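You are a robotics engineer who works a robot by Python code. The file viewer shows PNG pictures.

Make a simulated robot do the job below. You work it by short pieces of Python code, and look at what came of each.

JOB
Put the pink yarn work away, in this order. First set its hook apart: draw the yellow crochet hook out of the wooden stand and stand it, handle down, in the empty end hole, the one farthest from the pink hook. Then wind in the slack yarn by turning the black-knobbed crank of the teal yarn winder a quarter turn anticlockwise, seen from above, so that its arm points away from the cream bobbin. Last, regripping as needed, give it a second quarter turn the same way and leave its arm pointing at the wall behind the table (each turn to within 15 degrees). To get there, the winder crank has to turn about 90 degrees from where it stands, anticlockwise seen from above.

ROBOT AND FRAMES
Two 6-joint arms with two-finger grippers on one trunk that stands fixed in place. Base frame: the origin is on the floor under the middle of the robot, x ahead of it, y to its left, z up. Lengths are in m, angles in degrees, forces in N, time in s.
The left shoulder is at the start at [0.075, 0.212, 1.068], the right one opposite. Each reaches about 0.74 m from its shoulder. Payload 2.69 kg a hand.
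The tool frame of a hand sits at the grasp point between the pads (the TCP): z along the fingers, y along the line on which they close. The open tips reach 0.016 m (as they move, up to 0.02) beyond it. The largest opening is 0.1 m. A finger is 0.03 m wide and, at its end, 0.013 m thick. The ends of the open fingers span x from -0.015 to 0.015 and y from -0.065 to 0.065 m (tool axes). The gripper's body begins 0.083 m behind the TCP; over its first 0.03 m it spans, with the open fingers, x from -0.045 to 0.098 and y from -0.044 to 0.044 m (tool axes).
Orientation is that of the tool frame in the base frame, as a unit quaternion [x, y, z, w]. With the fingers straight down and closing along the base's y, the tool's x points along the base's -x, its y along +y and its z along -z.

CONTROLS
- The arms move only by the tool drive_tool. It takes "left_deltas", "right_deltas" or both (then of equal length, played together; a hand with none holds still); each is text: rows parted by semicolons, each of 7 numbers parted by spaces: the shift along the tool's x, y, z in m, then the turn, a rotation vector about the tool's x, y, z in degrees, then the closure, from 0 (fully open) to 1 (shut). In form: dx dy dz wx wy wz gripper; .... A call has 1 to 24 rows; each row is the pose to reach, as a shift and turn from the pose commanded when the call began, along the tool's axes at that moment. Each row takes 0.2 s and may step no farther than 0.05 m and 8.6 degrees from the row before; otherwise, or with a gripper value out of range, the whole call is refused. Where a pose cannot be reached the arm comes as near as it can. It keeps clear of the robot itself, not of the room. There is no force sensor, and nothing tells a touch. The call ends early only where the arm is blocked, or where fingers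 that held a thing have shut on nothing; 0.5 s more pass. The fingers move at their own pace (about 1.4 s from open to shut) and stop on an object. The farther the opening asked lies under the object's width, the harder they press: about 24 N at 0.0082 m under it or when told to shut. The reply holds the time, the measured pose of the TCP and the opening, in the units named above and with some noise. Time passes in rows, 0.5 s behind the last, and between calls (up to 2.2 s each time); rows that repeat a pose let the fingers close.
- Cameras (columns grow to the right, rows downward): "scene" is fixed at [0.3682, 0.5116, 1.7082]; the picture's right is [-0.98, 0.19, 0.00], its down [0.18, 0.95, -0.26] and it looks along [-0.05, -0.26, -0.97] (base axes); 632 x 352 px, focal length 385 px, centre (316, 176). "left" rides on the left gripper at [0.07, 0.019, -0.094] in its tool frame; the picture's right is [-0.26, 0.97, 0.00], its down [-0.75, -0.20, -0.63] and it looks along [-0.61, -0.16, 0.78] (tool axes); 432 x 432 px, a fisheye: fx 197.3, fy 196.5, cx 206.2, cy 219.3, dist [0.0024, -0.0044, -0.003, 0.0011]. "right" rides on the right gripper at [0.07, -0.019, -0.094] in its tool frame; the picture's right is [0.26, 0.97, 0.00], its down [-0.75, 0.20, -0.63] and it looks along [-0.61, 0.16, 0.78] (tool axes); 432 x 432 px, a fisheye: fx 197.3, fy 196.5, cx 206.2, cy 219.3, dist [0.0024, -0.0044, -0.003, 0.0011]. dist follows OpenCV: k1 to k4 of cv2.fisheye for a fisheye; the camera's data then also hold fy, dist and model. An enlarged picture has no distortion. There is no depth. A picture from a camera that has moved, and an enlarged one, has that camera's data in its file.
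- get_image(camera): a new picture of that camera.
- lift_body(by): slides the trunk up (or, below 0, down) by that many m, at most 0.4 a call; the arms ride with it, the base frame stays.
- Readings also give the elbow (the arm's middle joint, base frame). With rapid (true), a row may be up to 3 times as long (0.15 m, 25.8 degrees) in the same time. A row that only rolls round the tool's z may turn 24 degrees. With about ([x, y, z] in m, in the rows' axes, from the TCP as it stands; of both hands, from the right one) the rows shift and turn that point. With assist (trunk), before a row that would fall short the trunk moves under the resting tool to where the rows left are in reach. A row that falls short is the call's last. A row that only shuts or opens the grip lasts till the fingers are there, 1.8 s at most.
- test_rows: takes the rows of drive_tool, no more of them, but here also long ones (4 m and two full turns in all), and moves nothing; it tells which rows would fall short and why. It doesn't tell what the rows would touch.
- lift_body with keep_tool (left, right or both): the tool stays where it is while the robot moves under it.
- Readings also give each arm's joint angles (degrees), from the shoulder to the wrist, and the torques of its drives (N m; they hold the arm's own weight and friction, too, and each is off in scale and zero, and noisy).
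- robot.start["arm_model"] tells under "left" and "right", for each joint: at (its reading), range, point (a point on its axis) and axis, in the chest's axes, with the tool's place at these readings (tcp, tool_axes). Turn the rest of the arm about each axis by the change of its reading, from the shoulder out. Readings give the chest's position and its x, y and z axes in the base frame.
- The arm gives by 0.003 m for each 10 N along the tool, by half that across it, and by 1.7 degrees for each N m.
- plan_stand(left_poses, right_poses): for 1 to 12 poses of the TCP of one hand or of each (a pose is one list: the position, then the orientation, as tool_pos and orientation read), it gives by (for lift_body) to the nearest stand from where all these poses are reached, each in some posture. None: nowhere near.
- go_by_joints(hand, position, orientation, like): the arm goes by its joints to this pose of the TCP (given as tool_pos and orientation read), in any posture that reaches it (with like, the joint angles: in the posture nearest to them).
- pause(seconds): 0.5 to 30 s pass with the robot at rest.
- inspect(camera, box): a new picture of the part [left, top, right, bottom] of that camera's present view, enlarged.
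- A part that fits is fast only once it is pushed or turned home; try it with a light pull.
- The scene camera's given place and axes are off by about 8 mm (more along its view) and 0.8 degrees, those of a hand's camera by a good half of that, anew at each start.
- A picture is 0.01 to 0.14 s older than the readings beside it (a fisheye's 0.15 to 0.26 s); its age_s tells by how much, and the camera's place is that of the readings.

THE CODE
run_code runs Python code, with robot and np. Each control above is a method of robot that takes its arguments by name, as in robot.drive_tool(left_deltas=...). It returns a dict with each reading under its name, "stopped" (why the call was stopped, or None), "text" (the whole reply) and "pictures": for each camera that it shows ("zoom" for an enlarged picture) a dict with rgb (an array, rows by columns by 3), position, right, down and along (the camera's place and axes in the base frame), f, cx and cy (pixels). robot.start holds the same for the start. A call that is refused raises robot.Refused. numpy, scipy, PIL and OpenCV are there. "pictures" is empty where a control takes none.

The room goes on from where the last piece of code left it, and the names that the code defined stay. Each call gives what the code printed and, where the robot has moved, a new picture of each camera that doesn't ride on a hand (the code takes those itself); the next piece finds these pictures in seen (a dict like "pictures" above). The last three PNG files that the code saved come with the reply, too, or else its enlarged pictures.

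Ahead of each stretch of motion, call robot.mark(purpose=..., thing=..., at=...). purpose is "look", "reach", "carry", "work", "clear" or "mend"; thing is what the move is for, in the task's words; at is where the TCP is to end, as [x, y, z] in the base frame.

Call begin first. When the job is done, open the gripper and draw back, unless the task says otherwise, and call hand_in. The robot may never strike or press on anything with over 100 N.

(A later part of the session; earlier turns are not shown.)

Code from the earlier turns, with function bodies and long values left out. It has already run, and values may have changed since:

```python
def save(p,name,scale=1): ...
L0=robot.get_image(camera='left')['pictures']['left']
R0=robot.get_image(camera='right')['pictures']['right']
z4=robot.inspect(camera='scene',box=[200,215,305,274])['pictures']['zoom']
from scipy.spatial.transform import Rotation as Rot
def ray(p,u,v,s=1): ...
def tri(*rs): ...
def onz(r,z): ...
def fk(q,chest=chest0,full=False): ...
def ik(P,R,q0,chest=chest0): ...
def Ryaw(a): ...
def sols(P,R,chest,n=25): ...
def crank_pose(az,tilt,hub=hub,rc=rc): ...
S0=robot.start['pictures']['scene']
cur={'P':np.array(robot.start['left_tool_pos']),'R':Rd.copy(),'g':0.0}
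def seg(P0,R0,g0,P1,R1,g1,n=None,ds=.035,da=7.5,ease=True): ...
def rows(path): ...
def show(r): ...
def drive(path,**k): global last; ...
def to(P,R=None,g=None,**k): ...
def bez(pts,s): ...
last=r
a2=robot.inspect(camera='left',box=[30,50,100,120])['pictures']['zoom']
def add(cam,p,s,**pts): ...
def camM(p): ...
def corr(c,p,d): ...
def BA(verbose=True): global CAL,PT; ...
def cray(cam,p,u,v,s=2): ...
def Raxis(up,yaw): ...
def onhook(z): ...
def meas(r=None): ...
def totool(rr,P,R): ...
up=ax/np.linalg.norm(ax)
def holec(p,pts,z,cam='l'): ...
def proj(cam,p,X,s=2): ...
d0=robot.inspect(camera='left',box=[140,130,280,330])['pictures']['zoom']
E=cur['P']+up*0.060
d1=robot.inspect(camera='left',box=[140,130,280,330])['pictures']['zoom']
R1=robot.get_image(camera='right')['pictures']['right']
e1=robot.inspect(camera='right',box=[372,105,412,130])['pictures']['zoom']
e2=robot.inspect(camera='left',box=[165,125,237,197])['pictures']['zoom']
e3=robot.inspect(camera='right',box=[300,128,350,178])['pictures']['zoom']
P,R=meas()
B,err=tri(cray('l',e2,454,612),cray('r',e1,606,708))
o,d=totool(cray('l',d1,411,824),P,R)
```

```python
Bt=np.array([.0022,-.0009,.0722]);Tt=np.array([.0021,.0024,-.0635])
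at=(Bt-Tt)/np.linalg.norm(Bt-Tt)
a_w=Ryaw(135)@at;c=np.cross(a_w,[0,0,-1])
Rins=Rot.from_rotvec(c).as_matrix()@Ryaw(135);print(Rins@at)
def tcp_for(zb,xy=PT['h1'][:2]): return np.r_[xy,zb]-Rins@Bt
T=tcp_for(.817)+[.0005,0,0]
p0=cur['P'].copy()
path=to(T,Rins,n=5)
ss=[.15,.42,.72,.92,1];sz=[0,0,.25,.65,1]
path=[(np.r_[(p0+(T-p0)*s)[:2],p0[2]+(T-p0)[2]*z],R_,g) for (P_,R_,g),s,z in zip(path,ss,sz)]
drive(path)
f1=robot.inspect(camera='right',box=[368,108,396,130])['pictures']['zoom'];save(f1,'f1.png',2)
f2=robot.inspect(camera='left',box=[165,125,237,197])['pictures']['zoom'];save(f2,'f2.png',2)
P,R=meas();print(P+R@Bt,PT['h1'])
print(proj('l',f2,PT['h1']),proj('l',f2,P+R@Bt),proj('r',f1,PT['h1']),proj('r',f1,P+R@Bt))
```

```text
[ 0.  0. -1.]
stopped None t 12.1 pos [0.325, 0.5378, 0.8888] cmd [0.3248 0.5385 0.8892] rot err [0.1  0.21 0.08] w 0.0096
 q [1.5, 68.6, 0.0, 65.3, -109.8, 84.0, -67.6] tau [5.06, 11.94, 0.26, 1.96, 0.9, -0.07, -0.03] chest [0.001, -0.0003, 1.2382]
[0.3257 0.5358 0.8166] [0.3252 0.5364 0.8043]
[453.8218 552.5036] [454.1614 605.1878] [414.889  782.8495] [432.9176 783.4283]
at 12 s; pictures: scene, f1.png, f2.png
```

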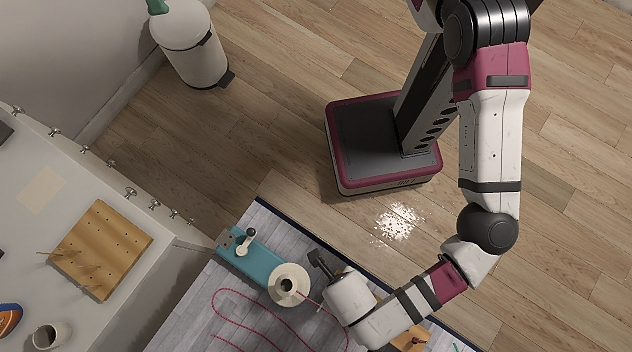

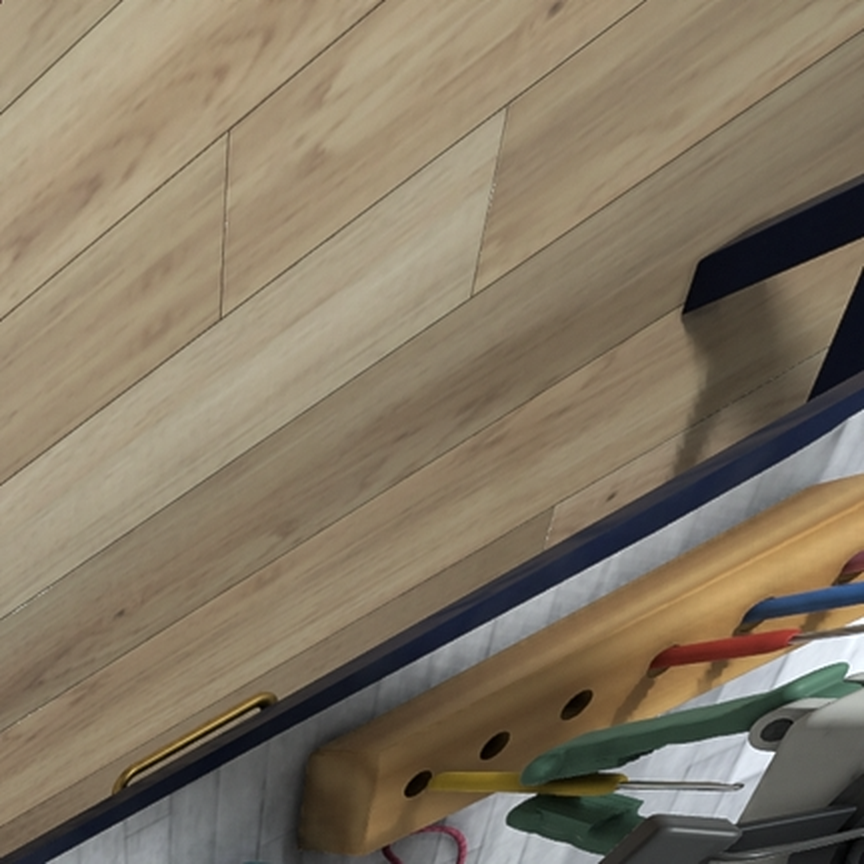

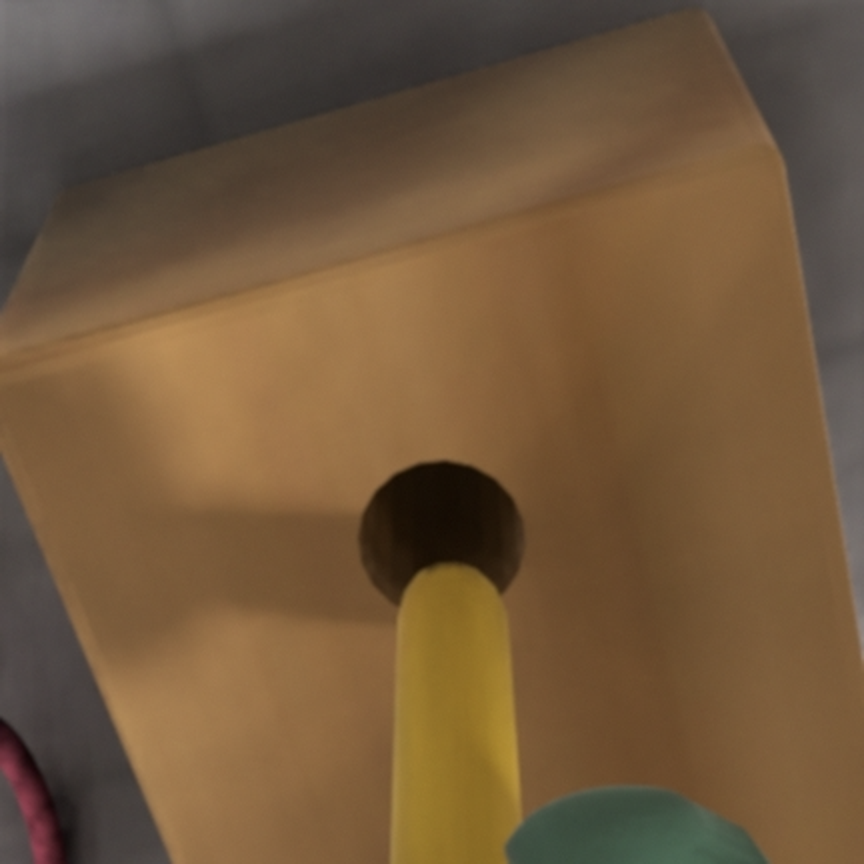

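```python
hc=holec(f2,[(442,460),(359,537),(524,540),(383,482),(499,480),(385,595),(506,592)],PT['h1'][2]);print(hc)
dxy=hc[:2]-(P+R@Bt)[:2];print(dxy)
assert np.linalg.norm(dxy)<.003
T=cur['P']+np.r_[dxy*.85,0]
path=[(np.r_[T[:2],z],Rins,1.0) for z in (.886,.880,.873,.863,.853,.845,.8398)]
drive(path)
g1=robot.inspect(camera='right',box=[368,108,396,130])['pictures']['zoom'];save(g1,'g1.png',2)
g2=robot.inspect(camera='left',box=[140,130,280,330])['pictures']['zoom'];save(g2,'g2.png',2)
```

```text
[0.3266 0.5359 0.0074]
[0.001  0.0001]
stopped None t 13.8 pos [0.3247, 0.5391, 0.8398] cmd [0.3257 0.5386 0.8398] rot err [0.1  0.21 0.08] w 0.0096
 q [4.0, 61.6, 0.0, 57.4, -116.1, 80.0, -72.7] tau [5.21, 11.6, 0.23, 2.46, 0.74, -0.05, 0.02] chest [0.001, -0.0002, 1.2382]
at 14 s; pictures: scene, g1.png, g2.png
```

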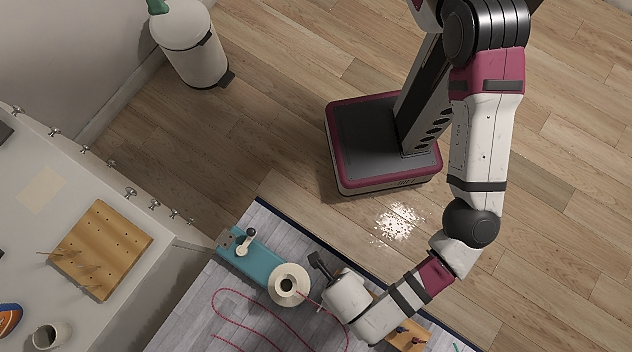

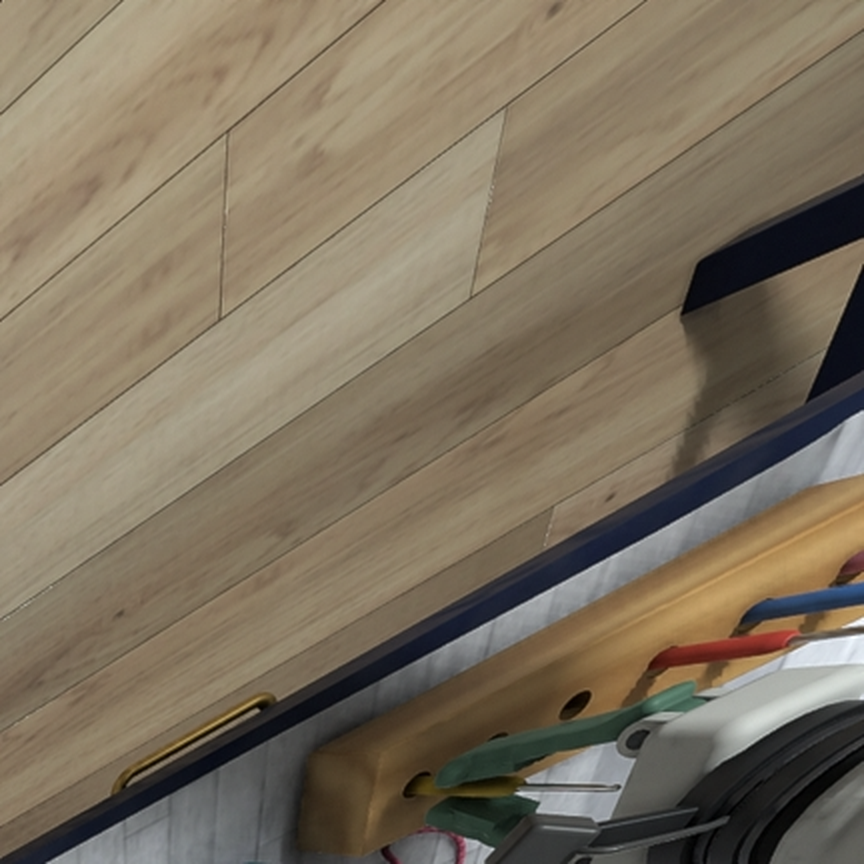

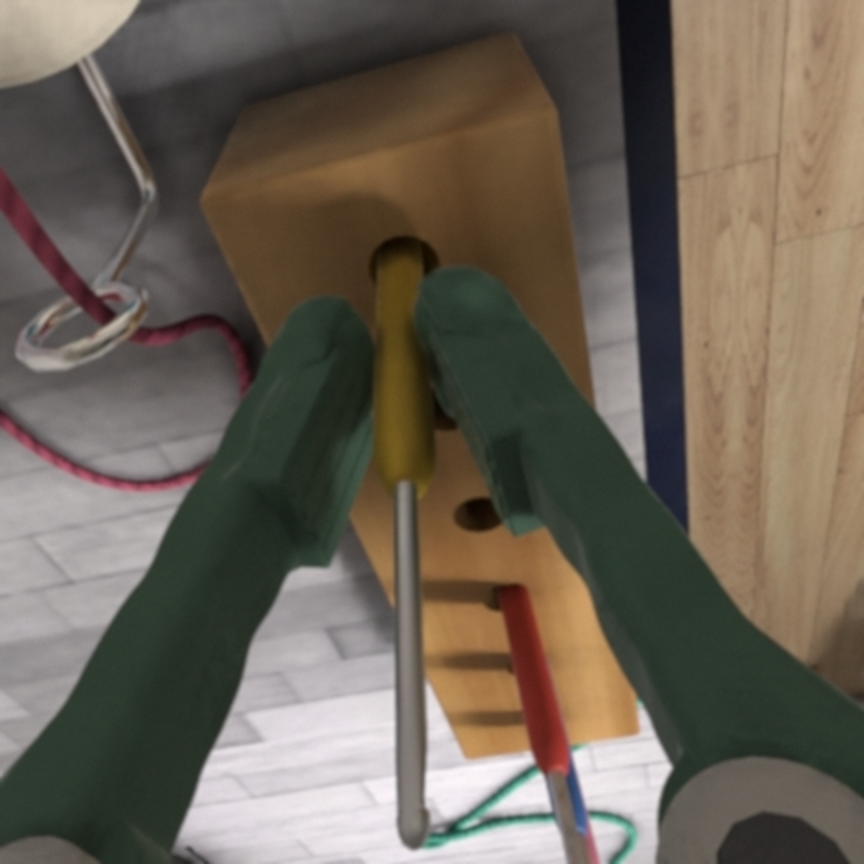

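```python
for n,(s_,l_,r_) in {'c1':((454,431),(494,648),(382,566)),'c2':((503,466),(537,681),(432,545)),'far':((683,206),(570,490),(409,341)),'hubtop':((499,424),(519,648),(394,529)),'knob':((614,203),(410,435),(468,410))}.items():
    print(n,tri(cray('s',z4,*s_),cray('l',a2,*l_),cray('r',e3,*r_)))
print('far2',tri(cray('l',a2,519,450),cray('r',e3,355,364)))
kc=holec(z4,[(558,203),(612,147),(574,164),(652,163),(574,242)],.832,'s');print('knob',kc)
hb=holec(z4,[(431,424),(451,377),(451,472),(498,357),(498,492),(565,424)],.787,'s');print('hub',hb)
print(np.linalg.norm(kc[:2]-hb[:2]),np.degrees(np.arctan2(*(kc[:2]-hb[:2])[::-1])))
print('bobbin az',np.degrees(np.arctan2(*(PT['bob'][:2]-hb[:2])[::-1])))
# table back edge / wall
e=[onz(cray('r',R1,*uv),.748) for uv in [(651,490),(750,443),(820,400)]];print(e,np.degrees(np.arctan2(*(e[2]-e[0])[1::-1])))
print('dresser corner',tri(cray('s',S0,352,472),cray('r',R0,625,441),cray('l',L0,521,530),cray('r',R1,583,378)))
```

```text
c1 (array([0.5454, 0.4115, 0.7952]), array([0.0007, 0.0016, 0.0019]))
c2 (array([0.5365, 0.4201, 0.796 ]), array([0.0006, 0.0021, 0.0022]))
far (array([0.4934, 0.3762, 0.7964]), array([0.0012, 0.0015, 0.0012]))
hubtop (array([0.537 , 0.4109, 0.7928]), array([0.0002, 0.0002, 0.0004]))
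knob (array([0.5019, 0.3769, 0.8317]), array([0.0006, 0.0011, 0.0006]))
far2 (array([0.5027, 0.3686, 0.7949]), array([0., 0.]))
knob [0.5027 0.377  0.0105]
hub [0.538  0.41   0.0134]
0.04839816101291759 -136.9285134287404
bobbin az 135.46055821140388
[array([0.9288, 0.7239, 0.748 ]), array([0.7134, 0.9607, 0.748 ]), array([0.5012, 1.1716, 0.748 ])] 133.6907438661062
dresser corner (array([0.6886, 0.3435, 0.7867]), array([0.0033, 0.0033, 0.0042, 0.0011]))
at 14 s; pictures: none, as the robot has not moved
```

```python
hub=np.array([.5373,.4106,.828]);rc=.0485;az0=223.8;tilt=14
K0,RK0=crank_pose(az0,tilt,hub,rc);print(K0)
ch=np.array(last['chest position'])
U=np.r_[cur['P'][:2],.935]
q=np.array(last['left_joint angles'])
pathU=seg(cur['P'],Rins,.55,U,Rins,.55,n=4)
pathK=seg(U,Rins,.55,K0+[0,0,.09],RK0,.55)
for P,R,g in pathU+pathK:
    q,e=ik(P,R,q,ch);print(P,q.round(),round(e,3))
for az in np.linspace(az0,404.5,9):
    q,e=ik(*crank_pose(az,tilt,hub,rc),q,ch-[0,0,.09]);print(round(az),q.round(),round(e,3),fk(q,ch-[0,0,.09],True)[2][3])
```

```text
[0.5023 0.377  0.828 ]
[0.3257 0.5386 0.8636] [   2.   65.    0.   61. -113.   82.  -70.] 0.0
[0.3257 0.5386 0.8874] [   2.   68.    0.   65. -110.   84.  -68.] 0.0
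[0.3257 0.5386 0.9112] [   1.   72.    0.   67. -107.   85.  -67.] 0.0
[0.3257 0.5386 0.935 ] [   0.   75.    0.   69. -103.   86.  -65.] 0.0
[0.3392 0.5262 0.9337] [   4.   73.    0.   69. -106.   89.  -71.] 0.0
[0.3528 0.5137 0.9324] [   8.   70.    0.   68. -109.   92.  -77.] 0.0
[0.3664 0.5013 0.9311] [  11.   67.    0.   67. -111.   94.  -83.] 0.0
[0.38   0.4889 0.9298] [  15.   65.    0.   66. -114.   97.  -90.] 0.0
[0.3936 0.4765 0.9285] [  19.   62.    0.   64. -117.   99.  -97.] 0.0
[0.4072 0.464  0.9272] [  22.   59.    0.   62. -120.  101. -104.] 0.0
[0.4208 0.4516 0.9258] [  26.   56.    0.   59. -123.  103. -111.] 0.0
[0.4344 0.4392 0.9245] [  29.   54.    0.   56. -126.  104. -118.] 0.0
[0.4479 0.4267 0.9232] [  33.   51.    0.   53. -129.  105. -125.] 0.0
[0.4615 0.4143 0.9219] [  37.   48.    0.   49. -132.  105. -133.] 0.0
[0.4751 0.4019 0.9206] [  40.   46.    0.   44. -136.  105. -141.] 0.0
[0.4887 0.3895 0.9193] [  45.   43.    0.   39. -139.  104. -149.] 0.0
[0.5023 0.377  0.918 ] [  50.   41.    0.   31. -143.  103. -157.] 0.0
224 [  50.   41.    0.   31. -143.  103. -157.] 0.0 [0.3035 0.3652 1.0463]
246 [  50.   41.    0.   30. -139.   99. -134.] 0.0 [0.3038 0.3642 1.0453]
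269 [  49.   41.    0.   30. -136.   94. -112.] 0.0 [0.3037 0.3635 1.0443]
292 [  49.   40.    0.   30. -135.   88.  -90.] 0.0 [0.3033 0.3635 1.0435]
314 [  49.   41.    0.   31. -136.   83.  -68.] 0.0 [0.3027 0.364  1.0431]
337 [  49.   41.    0.   32. -139.   79.  -45.] 0.0 [0.302  0.3651 1.0432]
359 [  49.   41.    0.   33. -143.   77.  -22.] 0.0 [0.3012 0.3665 1.0436]
382 [  49.   41.    0.   34. -148.   78.    2.] 0.0 [0.3005 0.3679 1.0442]
404 [  49.   42.    0.   35. -154.   80.   25.] 0.0 [0.3    0.369  1.0448]
at 14 s; pictures: none, as the robot has not moved
```

```python
robot.mark(purpose='clear',thing='yellow crochet hook',at=U.tolist())
drive(to(cur['P'],g=.55,n=1)+pathU)
h1=robot.inspect(camera='left',box=[140,110,280,250])['pictures']['zoom'];save(h1,'h1.png',2)
assert not last['stopped'] and last['left_width']>.04
robot.mark(purpose='reach',thing='black knob of the winder crank',at=K0.tolist())
drive(pathK)
h2=robot.inspect(camera='left',box=[150,120,270,240])['pictures']['zoom'];save(h2,'h2.png',2)
h3=robot.inspect(camera='scene',box=[315,260,445,352])['pictures']['zoom'];save(h3,'h3.png',1)
```

```text
stopped None t 15.9 pos [0.3259, 0.5389, 0.9355] cmd [0.3257 0.5386 0.935 ] rot err [0.1  0.21 0.08] w 0.0447
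 q [0.8, 75.2, 0.0, 69.1, -103.7, 86.9, -65.0] tau [5.99, 12.1, 0.22, 0.91, 0.89, 0.1, -0.07] chest [0.0007, -0.0006, 1.2382]
stopped None t 19.1 pos [0.5037, 0.3767, 0.9186] cmd [0.5023 0.377  0.918 ] rot err [ 0.14  0.05 -0.15] w 0.0447
 q [50.2, 41.0, 0.0, 30.3, -143.5, 102.4, -157.3] tau [13.73, 6.74, 0.27, 3.87, 0.78, 0.18, -0.06] chest [0.0007, -0.0002, 1.2382]
at 19 s; pictures: scene, h1.png, h2.png, h3.png
```

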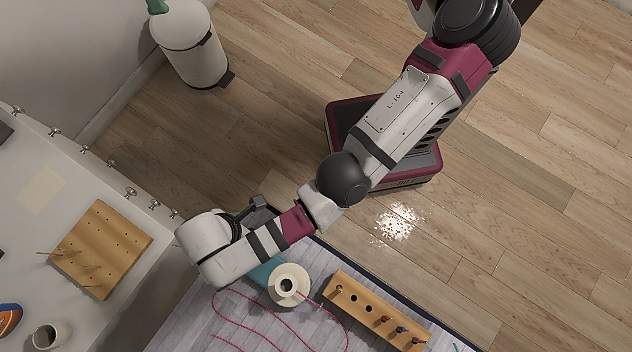

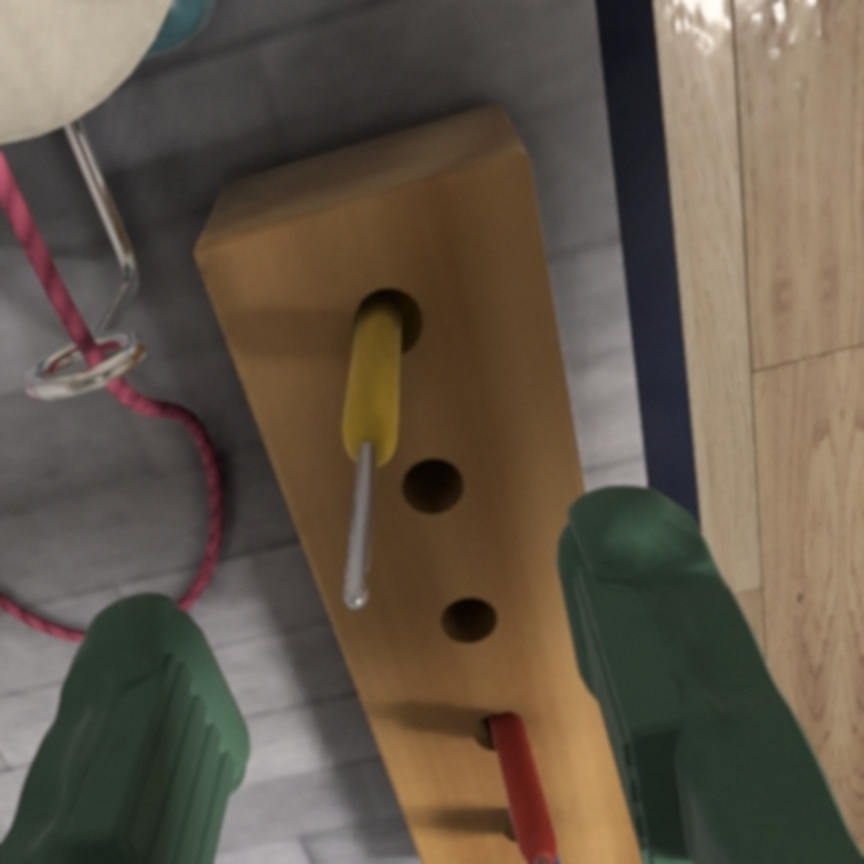

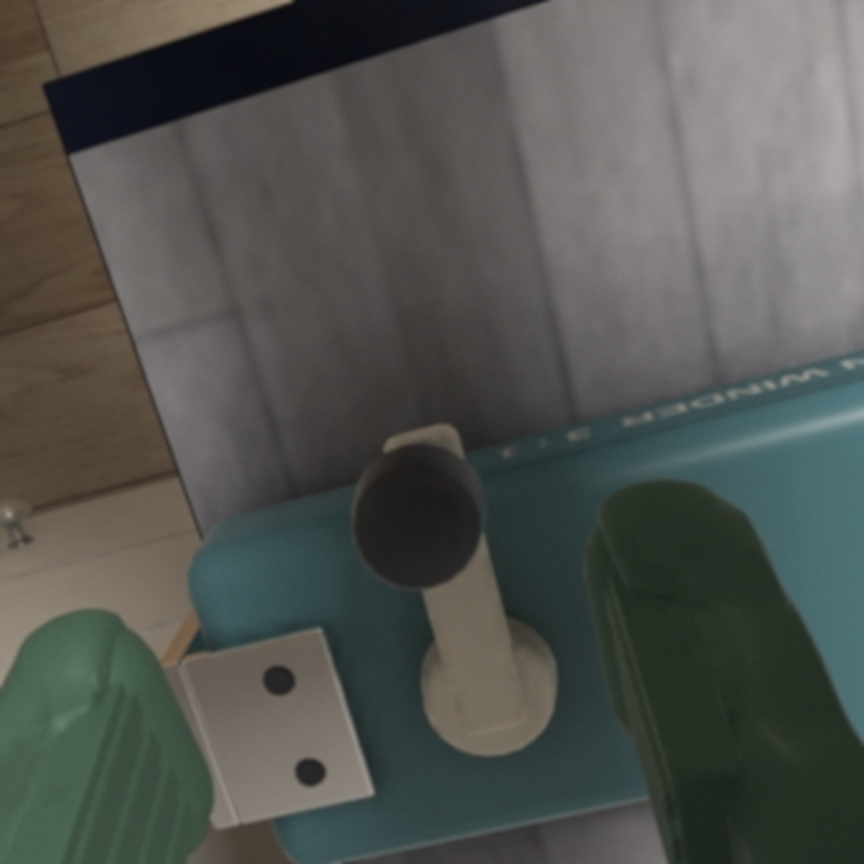

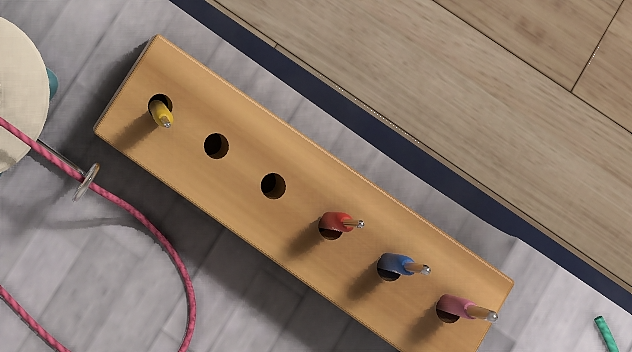

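```python
add('l',h2,2,s1=(279,680),s2=(310,772),pc=(374,795),tc=(69,155),knob=(418,524),hub=(489,692))
add('s',z4,2,hub=(499,424));add('l',a2,2,hub=(519,648));add('r',e3,2,hub=(394,529))
BA()
hb=holec(h2,[(423,690),(556,692),(492,755),(443,738),(538,735)],PT['hub'][2]);print('hub',hb)
kc=holec(h2,[(354,524),(482,524),(418,589),(372,569),(463,569)],.831);print('knob',kc)
print(np.linalg.norm(kc[:2]-hb[:2]),np.degrees(np.arctan2(*(kc[:2]-hb[:2])[::-1])))
d=PT['knob']-PT['hub'];print(np.linalg.norm(d[:2]),np.degrees(np.arctan2(d[1],d[0])))
print(onz(cray('l',h2,420,430),.796),onz(cray('l',h2,498,731),.796))
```

```text
cost 62.10248606140037 dof 117
s [-0.0015 -0.0039 -0.0141  0.0016 -0.0062 -0.0035] [0.0035 0.0036 0.0034 0.0041 0.0038 0.0037]
l [ 0.0024 -0.0048 -0.0044  0.0058  0.0008 -0.0021] [0.0007 0.0017 0.0018 0.0017 0.0025 0.0029]
r [ 0.001   0.0033 -0.0075  0.0024  0.0002  0.0066] [0.0024 0.0025 0.0031 0.0037 0.0042 0.0031]
bob [0.4378 0.5081 0.877 ] [0.0009 0.0009 0.0025]
btip [0.2106 0.6386 0.9044] [0.0009 0.001  0.0026]
btop [0.2107 0.6425 0.8599] [0.0009 0.0009 0.0024]
h1 [0.3249 0.5364 0.8071] [0.0007 0.0007 0.0025]
h2 [0.2969 0.5647 0.8069] [0.0007 0.0007 0.0026]
h3 [0.2688 0.5926 0.8086] [0.0008 0.0009 0.0028]
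hub [0.5355 0.4108 0.7967] [0.001  0.0011 0.0026]
knob [0.5016 0.3772 0.8343] [0.0012 0.0011 0.0029]
pc [0.5715 0.4035 0.7889] [0.0012 0.0012 0.0027]
ptop [0.1822 0.6704 0.8596] [0.001  0.001  0.0024]
rtip [0.2385 0.6107 0.9048] [0.0008 0.0009 0.0024]
rtop [0.239  0.614  0.8601] [0.0008 0.0008 0.0024]
s1 [0.5578 0.3734 0.7902] [0.0011 0.0011 0.0026]
s2 [0.5733 0.3889 0.7898] [0.0012 0.0012 0.0026]
tc [0.4934 0.2855 0.7511] [0.0013 0.0013 0.0033]
ytip [0.2664 0.5828 0.9044] [0.0007 0.0007 0.0024]
ytop [0.2673 0.5857 0.86  ] [0.0007 0.0007 0.0024]
[]
hub [0.5353 0.4111 0.0133]
knob [0.503  0.3781 0.0103]
0.0461992729838264 -134.44024535670164
0.04770669624312509 -135.36758489676618
[0.4964 0.3729 0.796 ] [0.5414 0.4169 0.796 ]
at 19 s; pictures: none, as the robot has not moved
```

```python
r=robot.lift_body(by=-0.087);last=r
cur['P']=cur['P']-[0,0,.087];show(r)
i1=robot.inspect(camera='left',box=[130,140,290,300])['pictures']['zoom'];save(i1,'i1.png',2)
i2=robot.inspect(camera='right',box=[315,135,375,195])['pictures']['zoom'];save(i2,'i2.png',2)
P,R=meas();print(proj('l',i1,P),proj('l',i1,PT['knob']),proj('l',i1,PT['hub']))
```

```text
stopped None t 20.6 pos [0.5027, 0.3783, 0.8317] cmd [0.5023 0.377  0.831 ] rot err [ 0.09 -0.1  -0.03] w 0.0447
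 q [50.1, 41.1, 0.0, 30.7, -143.4, 102.6, -157.1] tau [13.35, 6.68, 0.16, 3.74, 0.81, 0.14, -0.05] chest [0.0003, -0.0006, 1.1511]
[383.3607 459.8157] [378.7109 458.5519] [467.9815 590.0774]
at 21 s; pictures: scene, i1.png, i2.png
```

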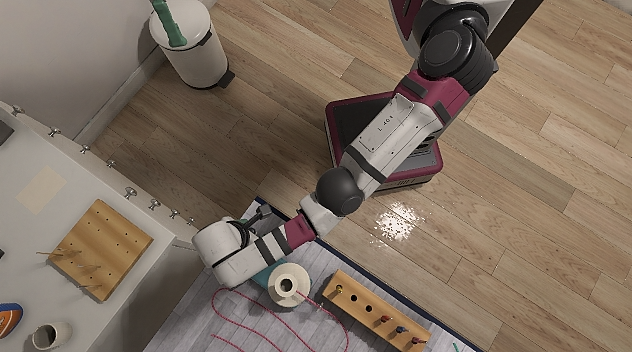

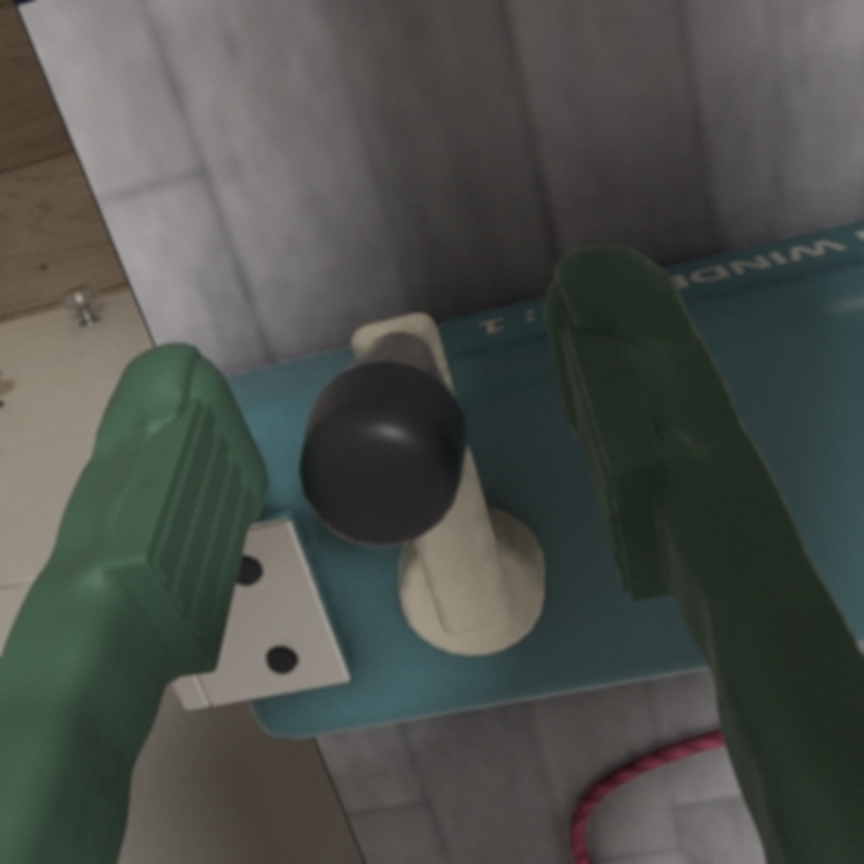

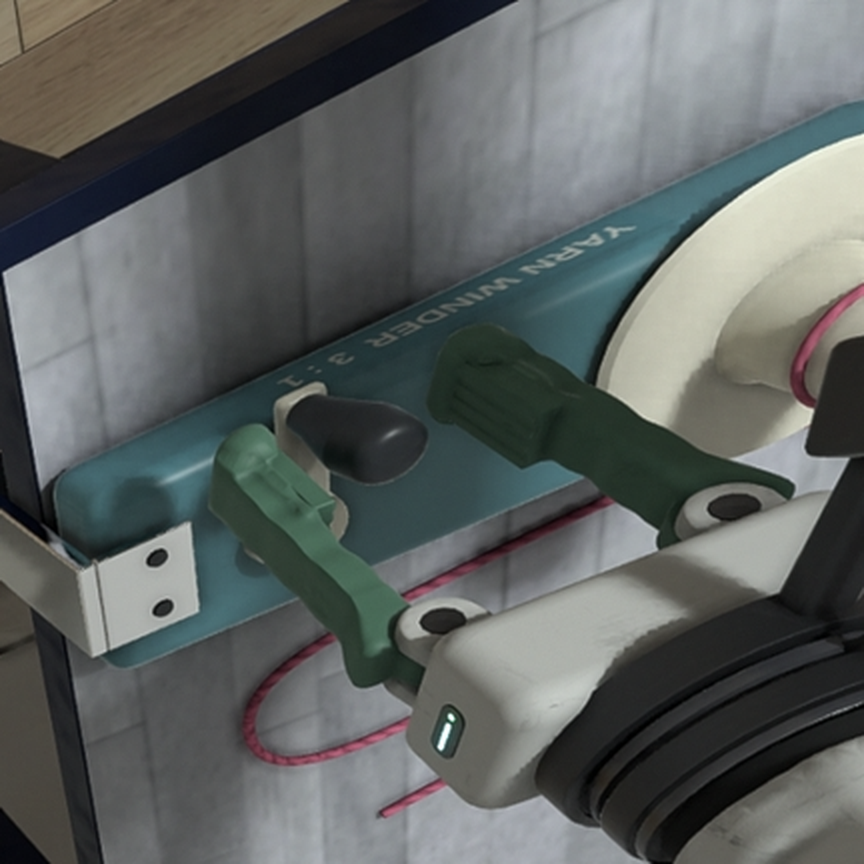

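```python
H=np.array([.5357,.4108,0])
def arc(deg,n):
    out=[]
    for i in range(1,n+1):
        Rz=Rot.from_euler('z',deg*i/n,degrees=True).as_matrix()
        out.append((H+Rz@(cur['P']-H),Rz@cur['R'],cur['g']))
    return out
t=robot.test_rows(left_deltas=rows(arc(179,22)))['text'];print(t)
assert 'every row' in t
drive(to(cur['P'],g=.86,n=1))
assert .016<last['left_width']<.024
path=arc(90,12)
robot.mark(purpose='work',thing='winder crank, first quarter turn anticlockwise',at=path[-1][0].tolist())
drive(path)
j1=robot.inspect(camera='left',box=[110,130,330,350])['pictures']['zoom'];save(j1,'j1.png',2)
j2=robot.inspect(camera='right',box=[305,125,405,215])['pictures']['zoom'];save(j2,'j2.png',2)
```

```text
every row is in reach
stopped None t 22.1 pos [0.5024, 0.3767, 0.8299] cmd [0.5023 0.377  0.831 ] rot err [0.06 0.01 0.07] w 0.0194
 q [50.0, 41.0, 0.0, 30.6, -143.4, 102.4, -157.1] tau [13.95, 7.06, 0.23, 4.11, 0.77, 0.09, -0.02] chest [0.0006, -0.0005, 1.151]
stopped None t 24.9 pos [0.5696, 0.3769, 0.831] cmd [0.5695 0.3774 0.831 ] rot err [-0.31  0.04  0.38] w 0.0194
 q [49.2, 40.7, 0.0, 30.4, -135.4, 83.5, -68.4] tau [14.13, 9.76, 0.29, 4.74, 0.62, -0.26, -0.05] chest [0.0004, 0.0007, 1.1506]
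at 25 s; pictures: scene, j1.png, j2.png
```

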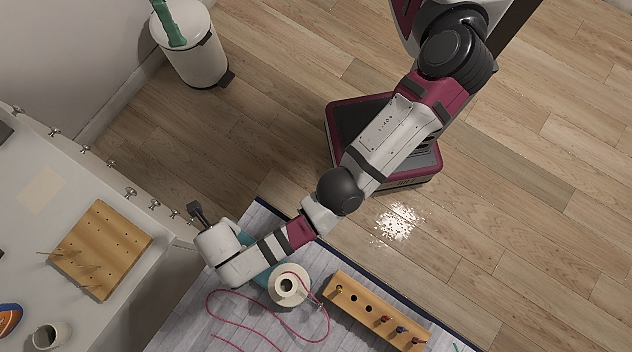

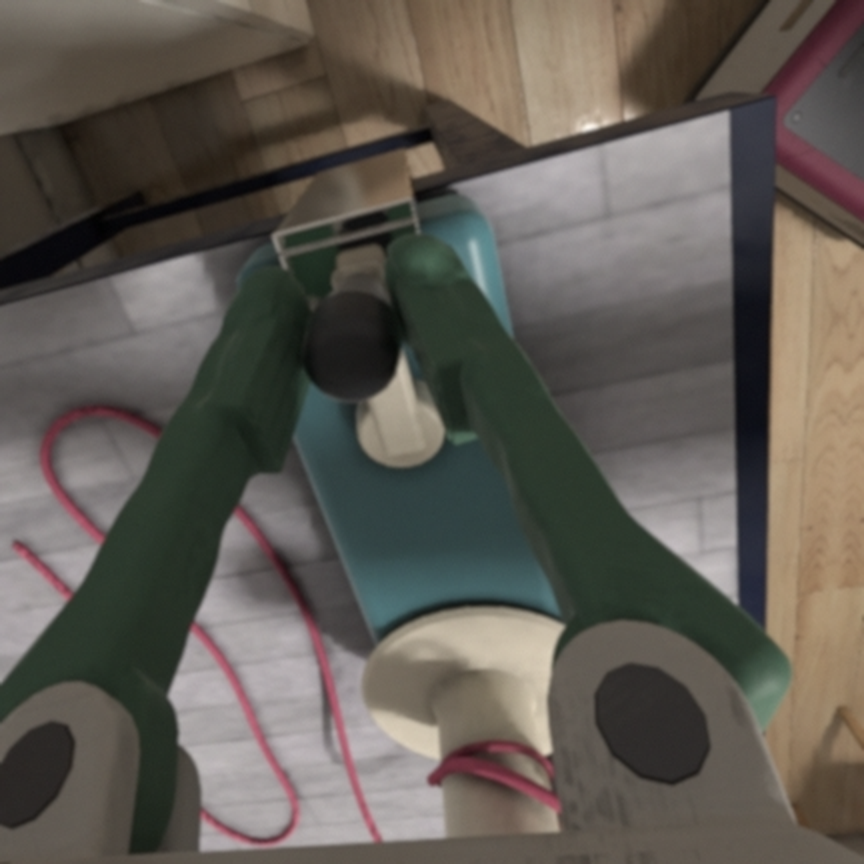

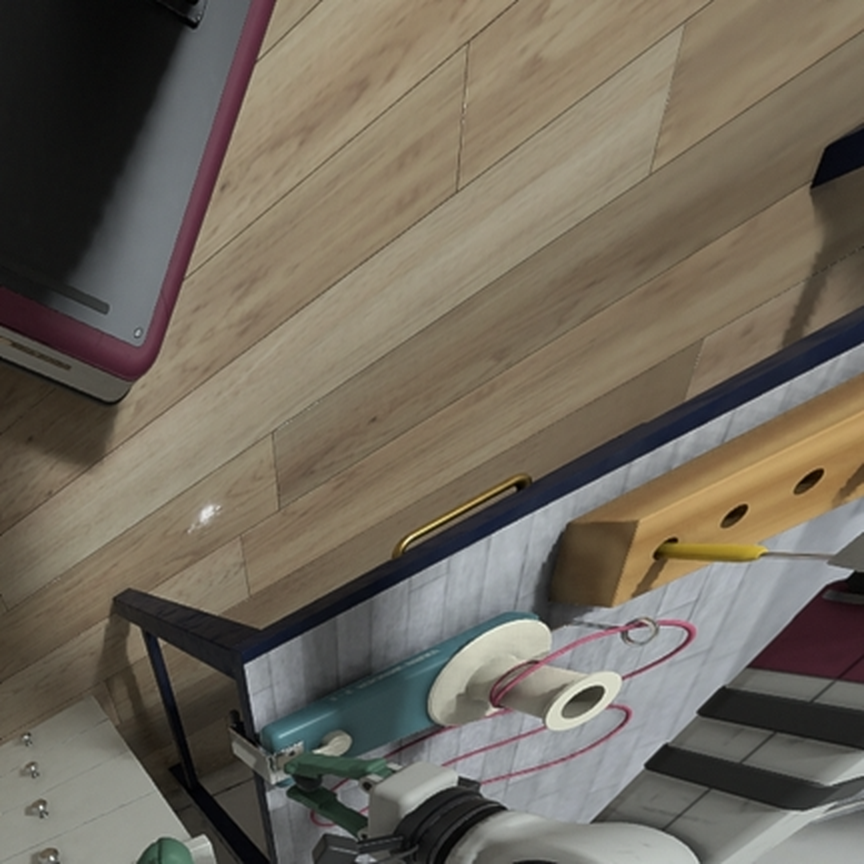

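```python
d=onz(cray('l',j1,353,349),.833)-onz(cray('l',j1,401,433),.7967);print('crank az',np.degrees(np.arctan2(d[1],d[0]))%360)
robot.pause(seconds=1.0)
path=arc(89.5,12)
robot.mark(purpose='work',thing='winder crank, second quarter turn anticlockwise',at=path[-1][0].tolist())
drive(path)
k1=robot.inspect(camera='left',box=[110,130,330,350])['pictures']['zoom'];save(k1,'k1.png',2)
k2=robot.get_image(camera='left')['pictures']['left'];save(k2,'k2.png',2)
q=np.array(last['left_joint angles']);ch=np.array(last['chest position'])
for P,R,g in to(cur['P']-cur['R'][:,2]*.05,n=2)+seg(cur['P']-cur['R'][:,2]*.05,cur['R'],0,[.50,.36,.98],cur['R'],0):
    q,e=ik(P,R,q,ch);print(P,q.round(),round(e,3))
```

```text
crank az 313.98741853216114
stopped None t 28.8 pos [0.5705, 0.4451, 0.8295] cmd [0.5694 0.4443 0.831 ] rot err [-0.25 -0.07  0.3 ] w 0.0194
 q [47.9, 42.1, 0.0, 36.7, -152.8, 80.4, 24.2] tau [14.04, 7.82, 0.21, 4.08, 0.41, 0.03, -0.14] chest [0.0, 0.0011, 1.1506]
[0.565  0.4401 0.8553] [  47.   43.    0.   45. -152.   87.   27.] 0.0
[0.5606 0.436  0.8795] [  46.   45.    0.   51. -151.   92.   29.] 0.0
[0.5454 0.417  0.9046] [  44.   46.    0.   63. -149.  101.   34.] 0.0
[0.5303 0.398  0.9298] [  43.   47.    0.   72. -146.  108.   38.] 0.0
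[0.5151 0.379  0.9549] [  43.   48.    0.   80. -144.  115.   43.] 0.0
[0.5  0.36 0.98] [  42.   51.    0.   87. -136.  115.   48.] 0.084
at 29 s; pictures: scene, k1.png, k2.png
```

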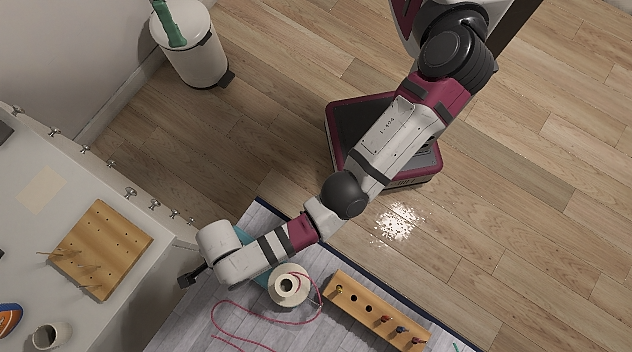

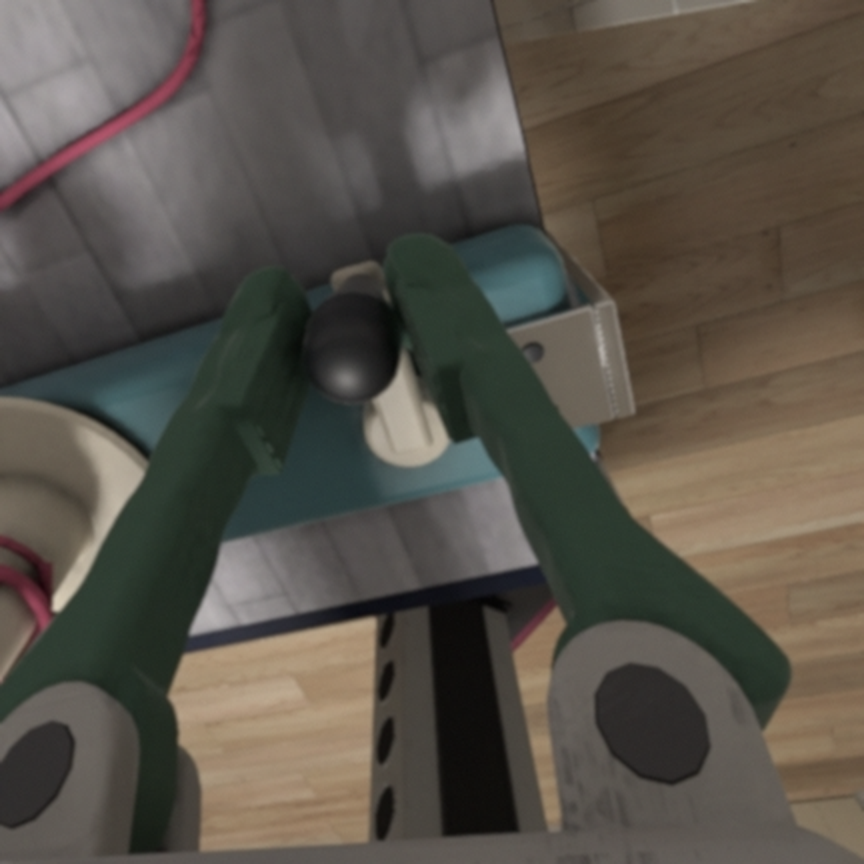

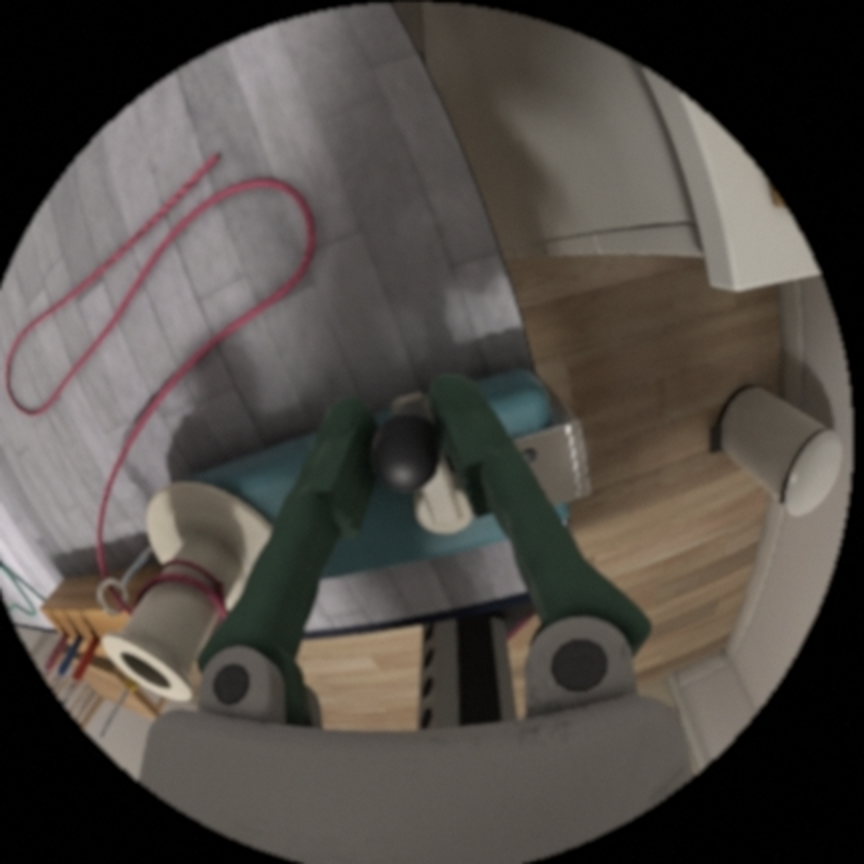

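```python
A=cur['P']-cur['R'][:,2]*.05;Z=np.array([.54,.412,.97])
path=seg(cur['P'],cur['R'],.5,A,cur['R'],.3,n=3)+seg(A,cur['R'],.3,Z,cur['R'],0.0,n=3)
path=to(cur['P'],g=.5,n=1)+[(p,r_,max(g,0.0)) for p,r_,g in path]
t=robot.test_rows(left_deltas=rows(path))['text'];print(t);assert 'every row' in t
robot.mark(purpose='clear',thing='winder crank',at=Z.tolist())
drive(path)
m1=robot.inspect(camera='left',box=[130,110,270,250])['pictures']['zoom'];save(m1,'m1.png',2)
m2=robot.inspect(camera='scene',box=[255,245,445,352])['pictures']['zoom'];save(m2,'m2.png',2)
m3=robot.get_image(camera='right')['pictures']['right'];save(m3,'m3.png',2)
```

```text
every row is in reach
stopped None t 31.3 pos [0.5401, 0.412, 0.9698] cmd [0.54  0.412 0.97 ] rot err [0.21 0.11 0.03] w 0.0998
 q [49.3, 49.8, 0.0, 66.6, -146.5, 110.1, 34.9] tau [13.76, 6.84, 0.2, 3.26, 0.42, -0.14, -0.07] chest [-0.0004, -0.0005, 1.1513]
at 31 s; pictures: scene, m1.png, m2.png, m3.png
```

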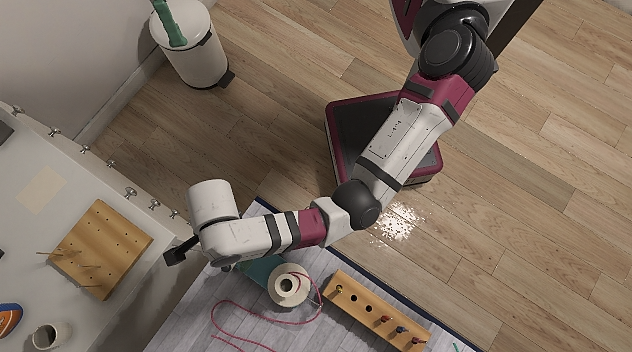

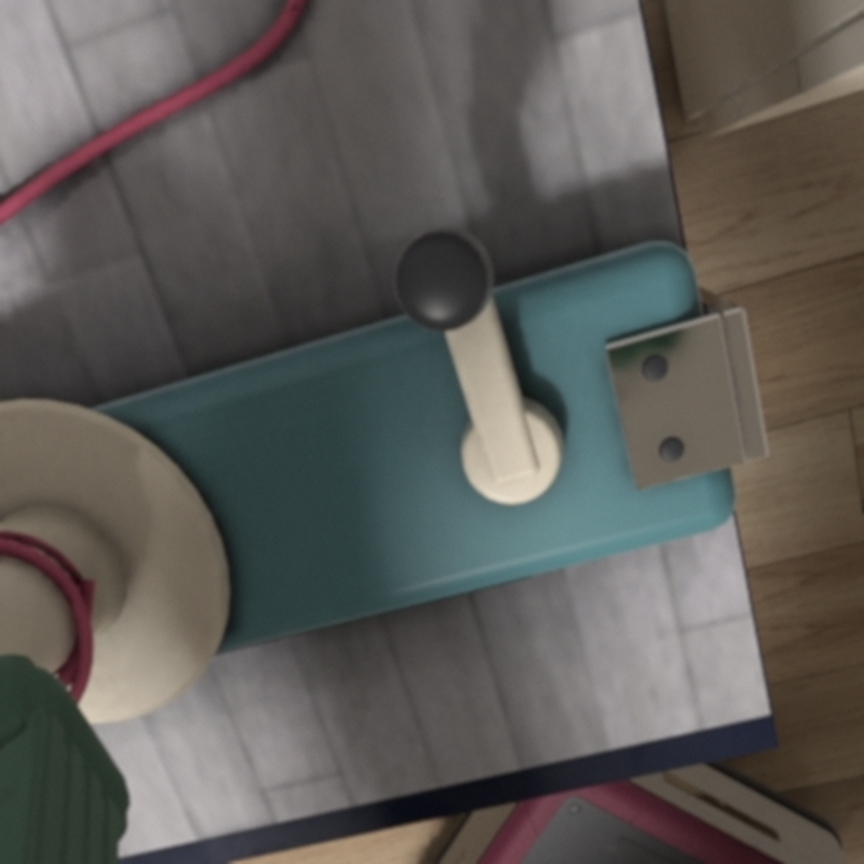

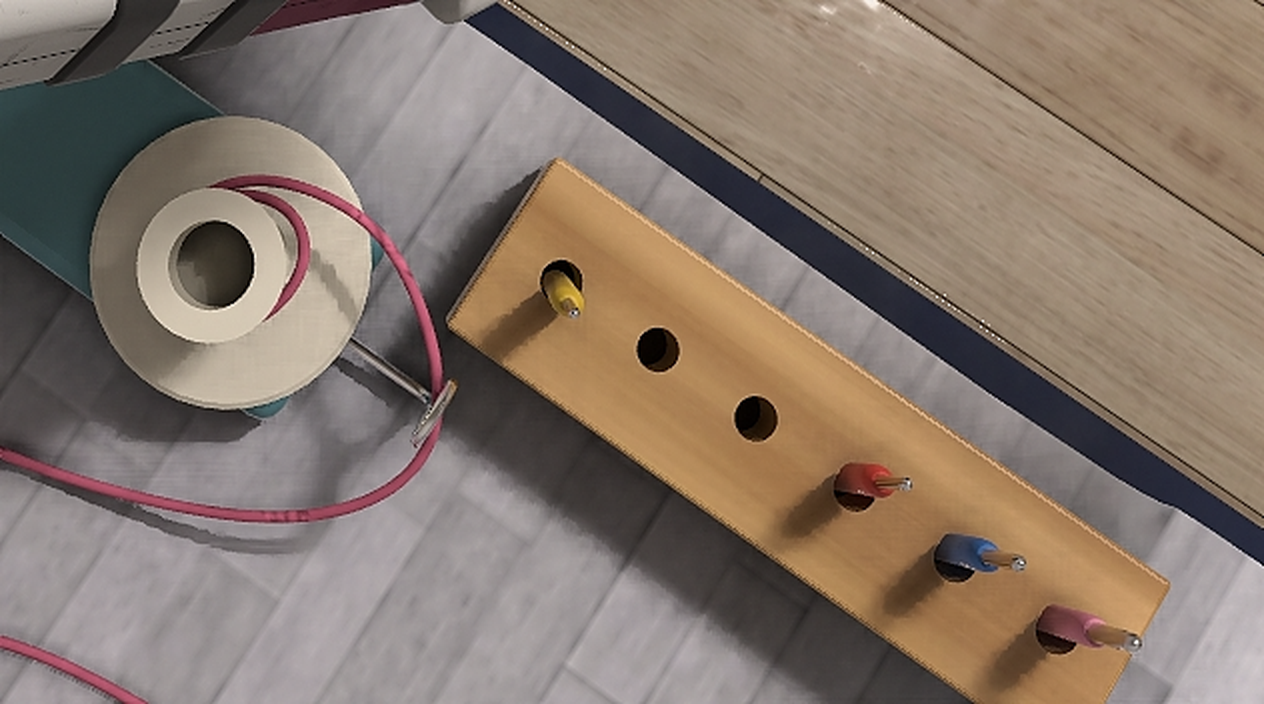

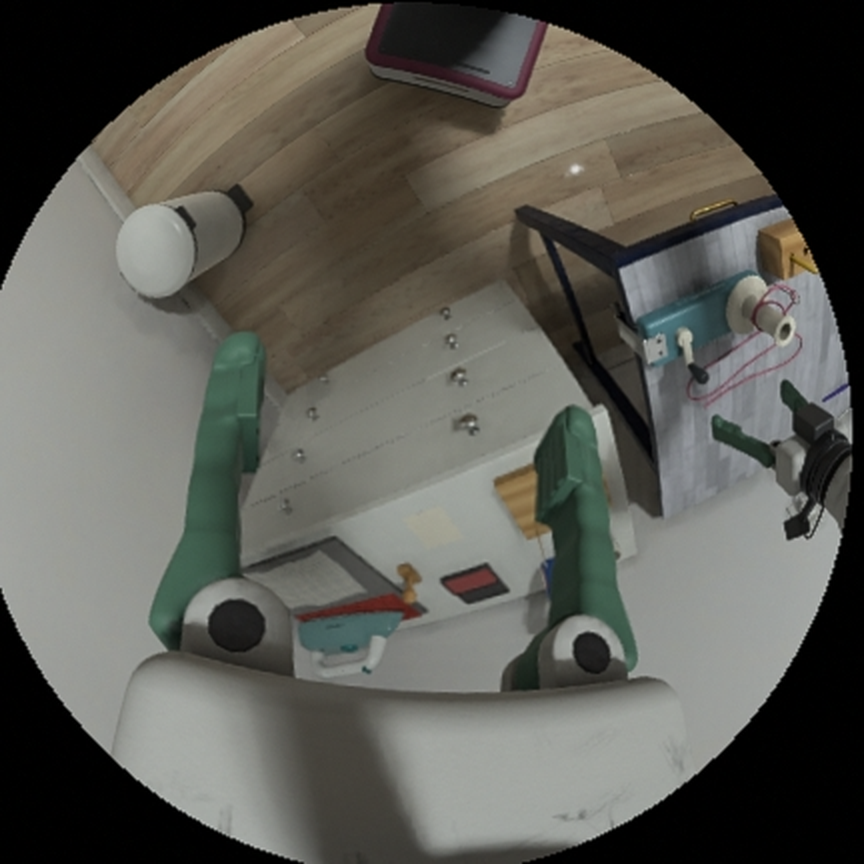

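```python
d=onz(cray('l',m1,442,281),.833)-onz(cray('l',m1,511,455),.7967);print('crank',np.degrees(np.arctan2(d[1],d[0])),np.linalg.norm(d[:2]))
d=onz(cray('l',m1,640,10),.751)-onz(cray('l',m1,770,712),.751);print('table side edge',np.degrees(np.arctan2(d[1],d[0])))
```

```text
crank 46.772215736031214 0.04877400433966029
table side edge 44.91008090793696
at 31 s; pictures: none, as the robot has not moved
```

Request:
hand_in()

```text
Handed in.
```

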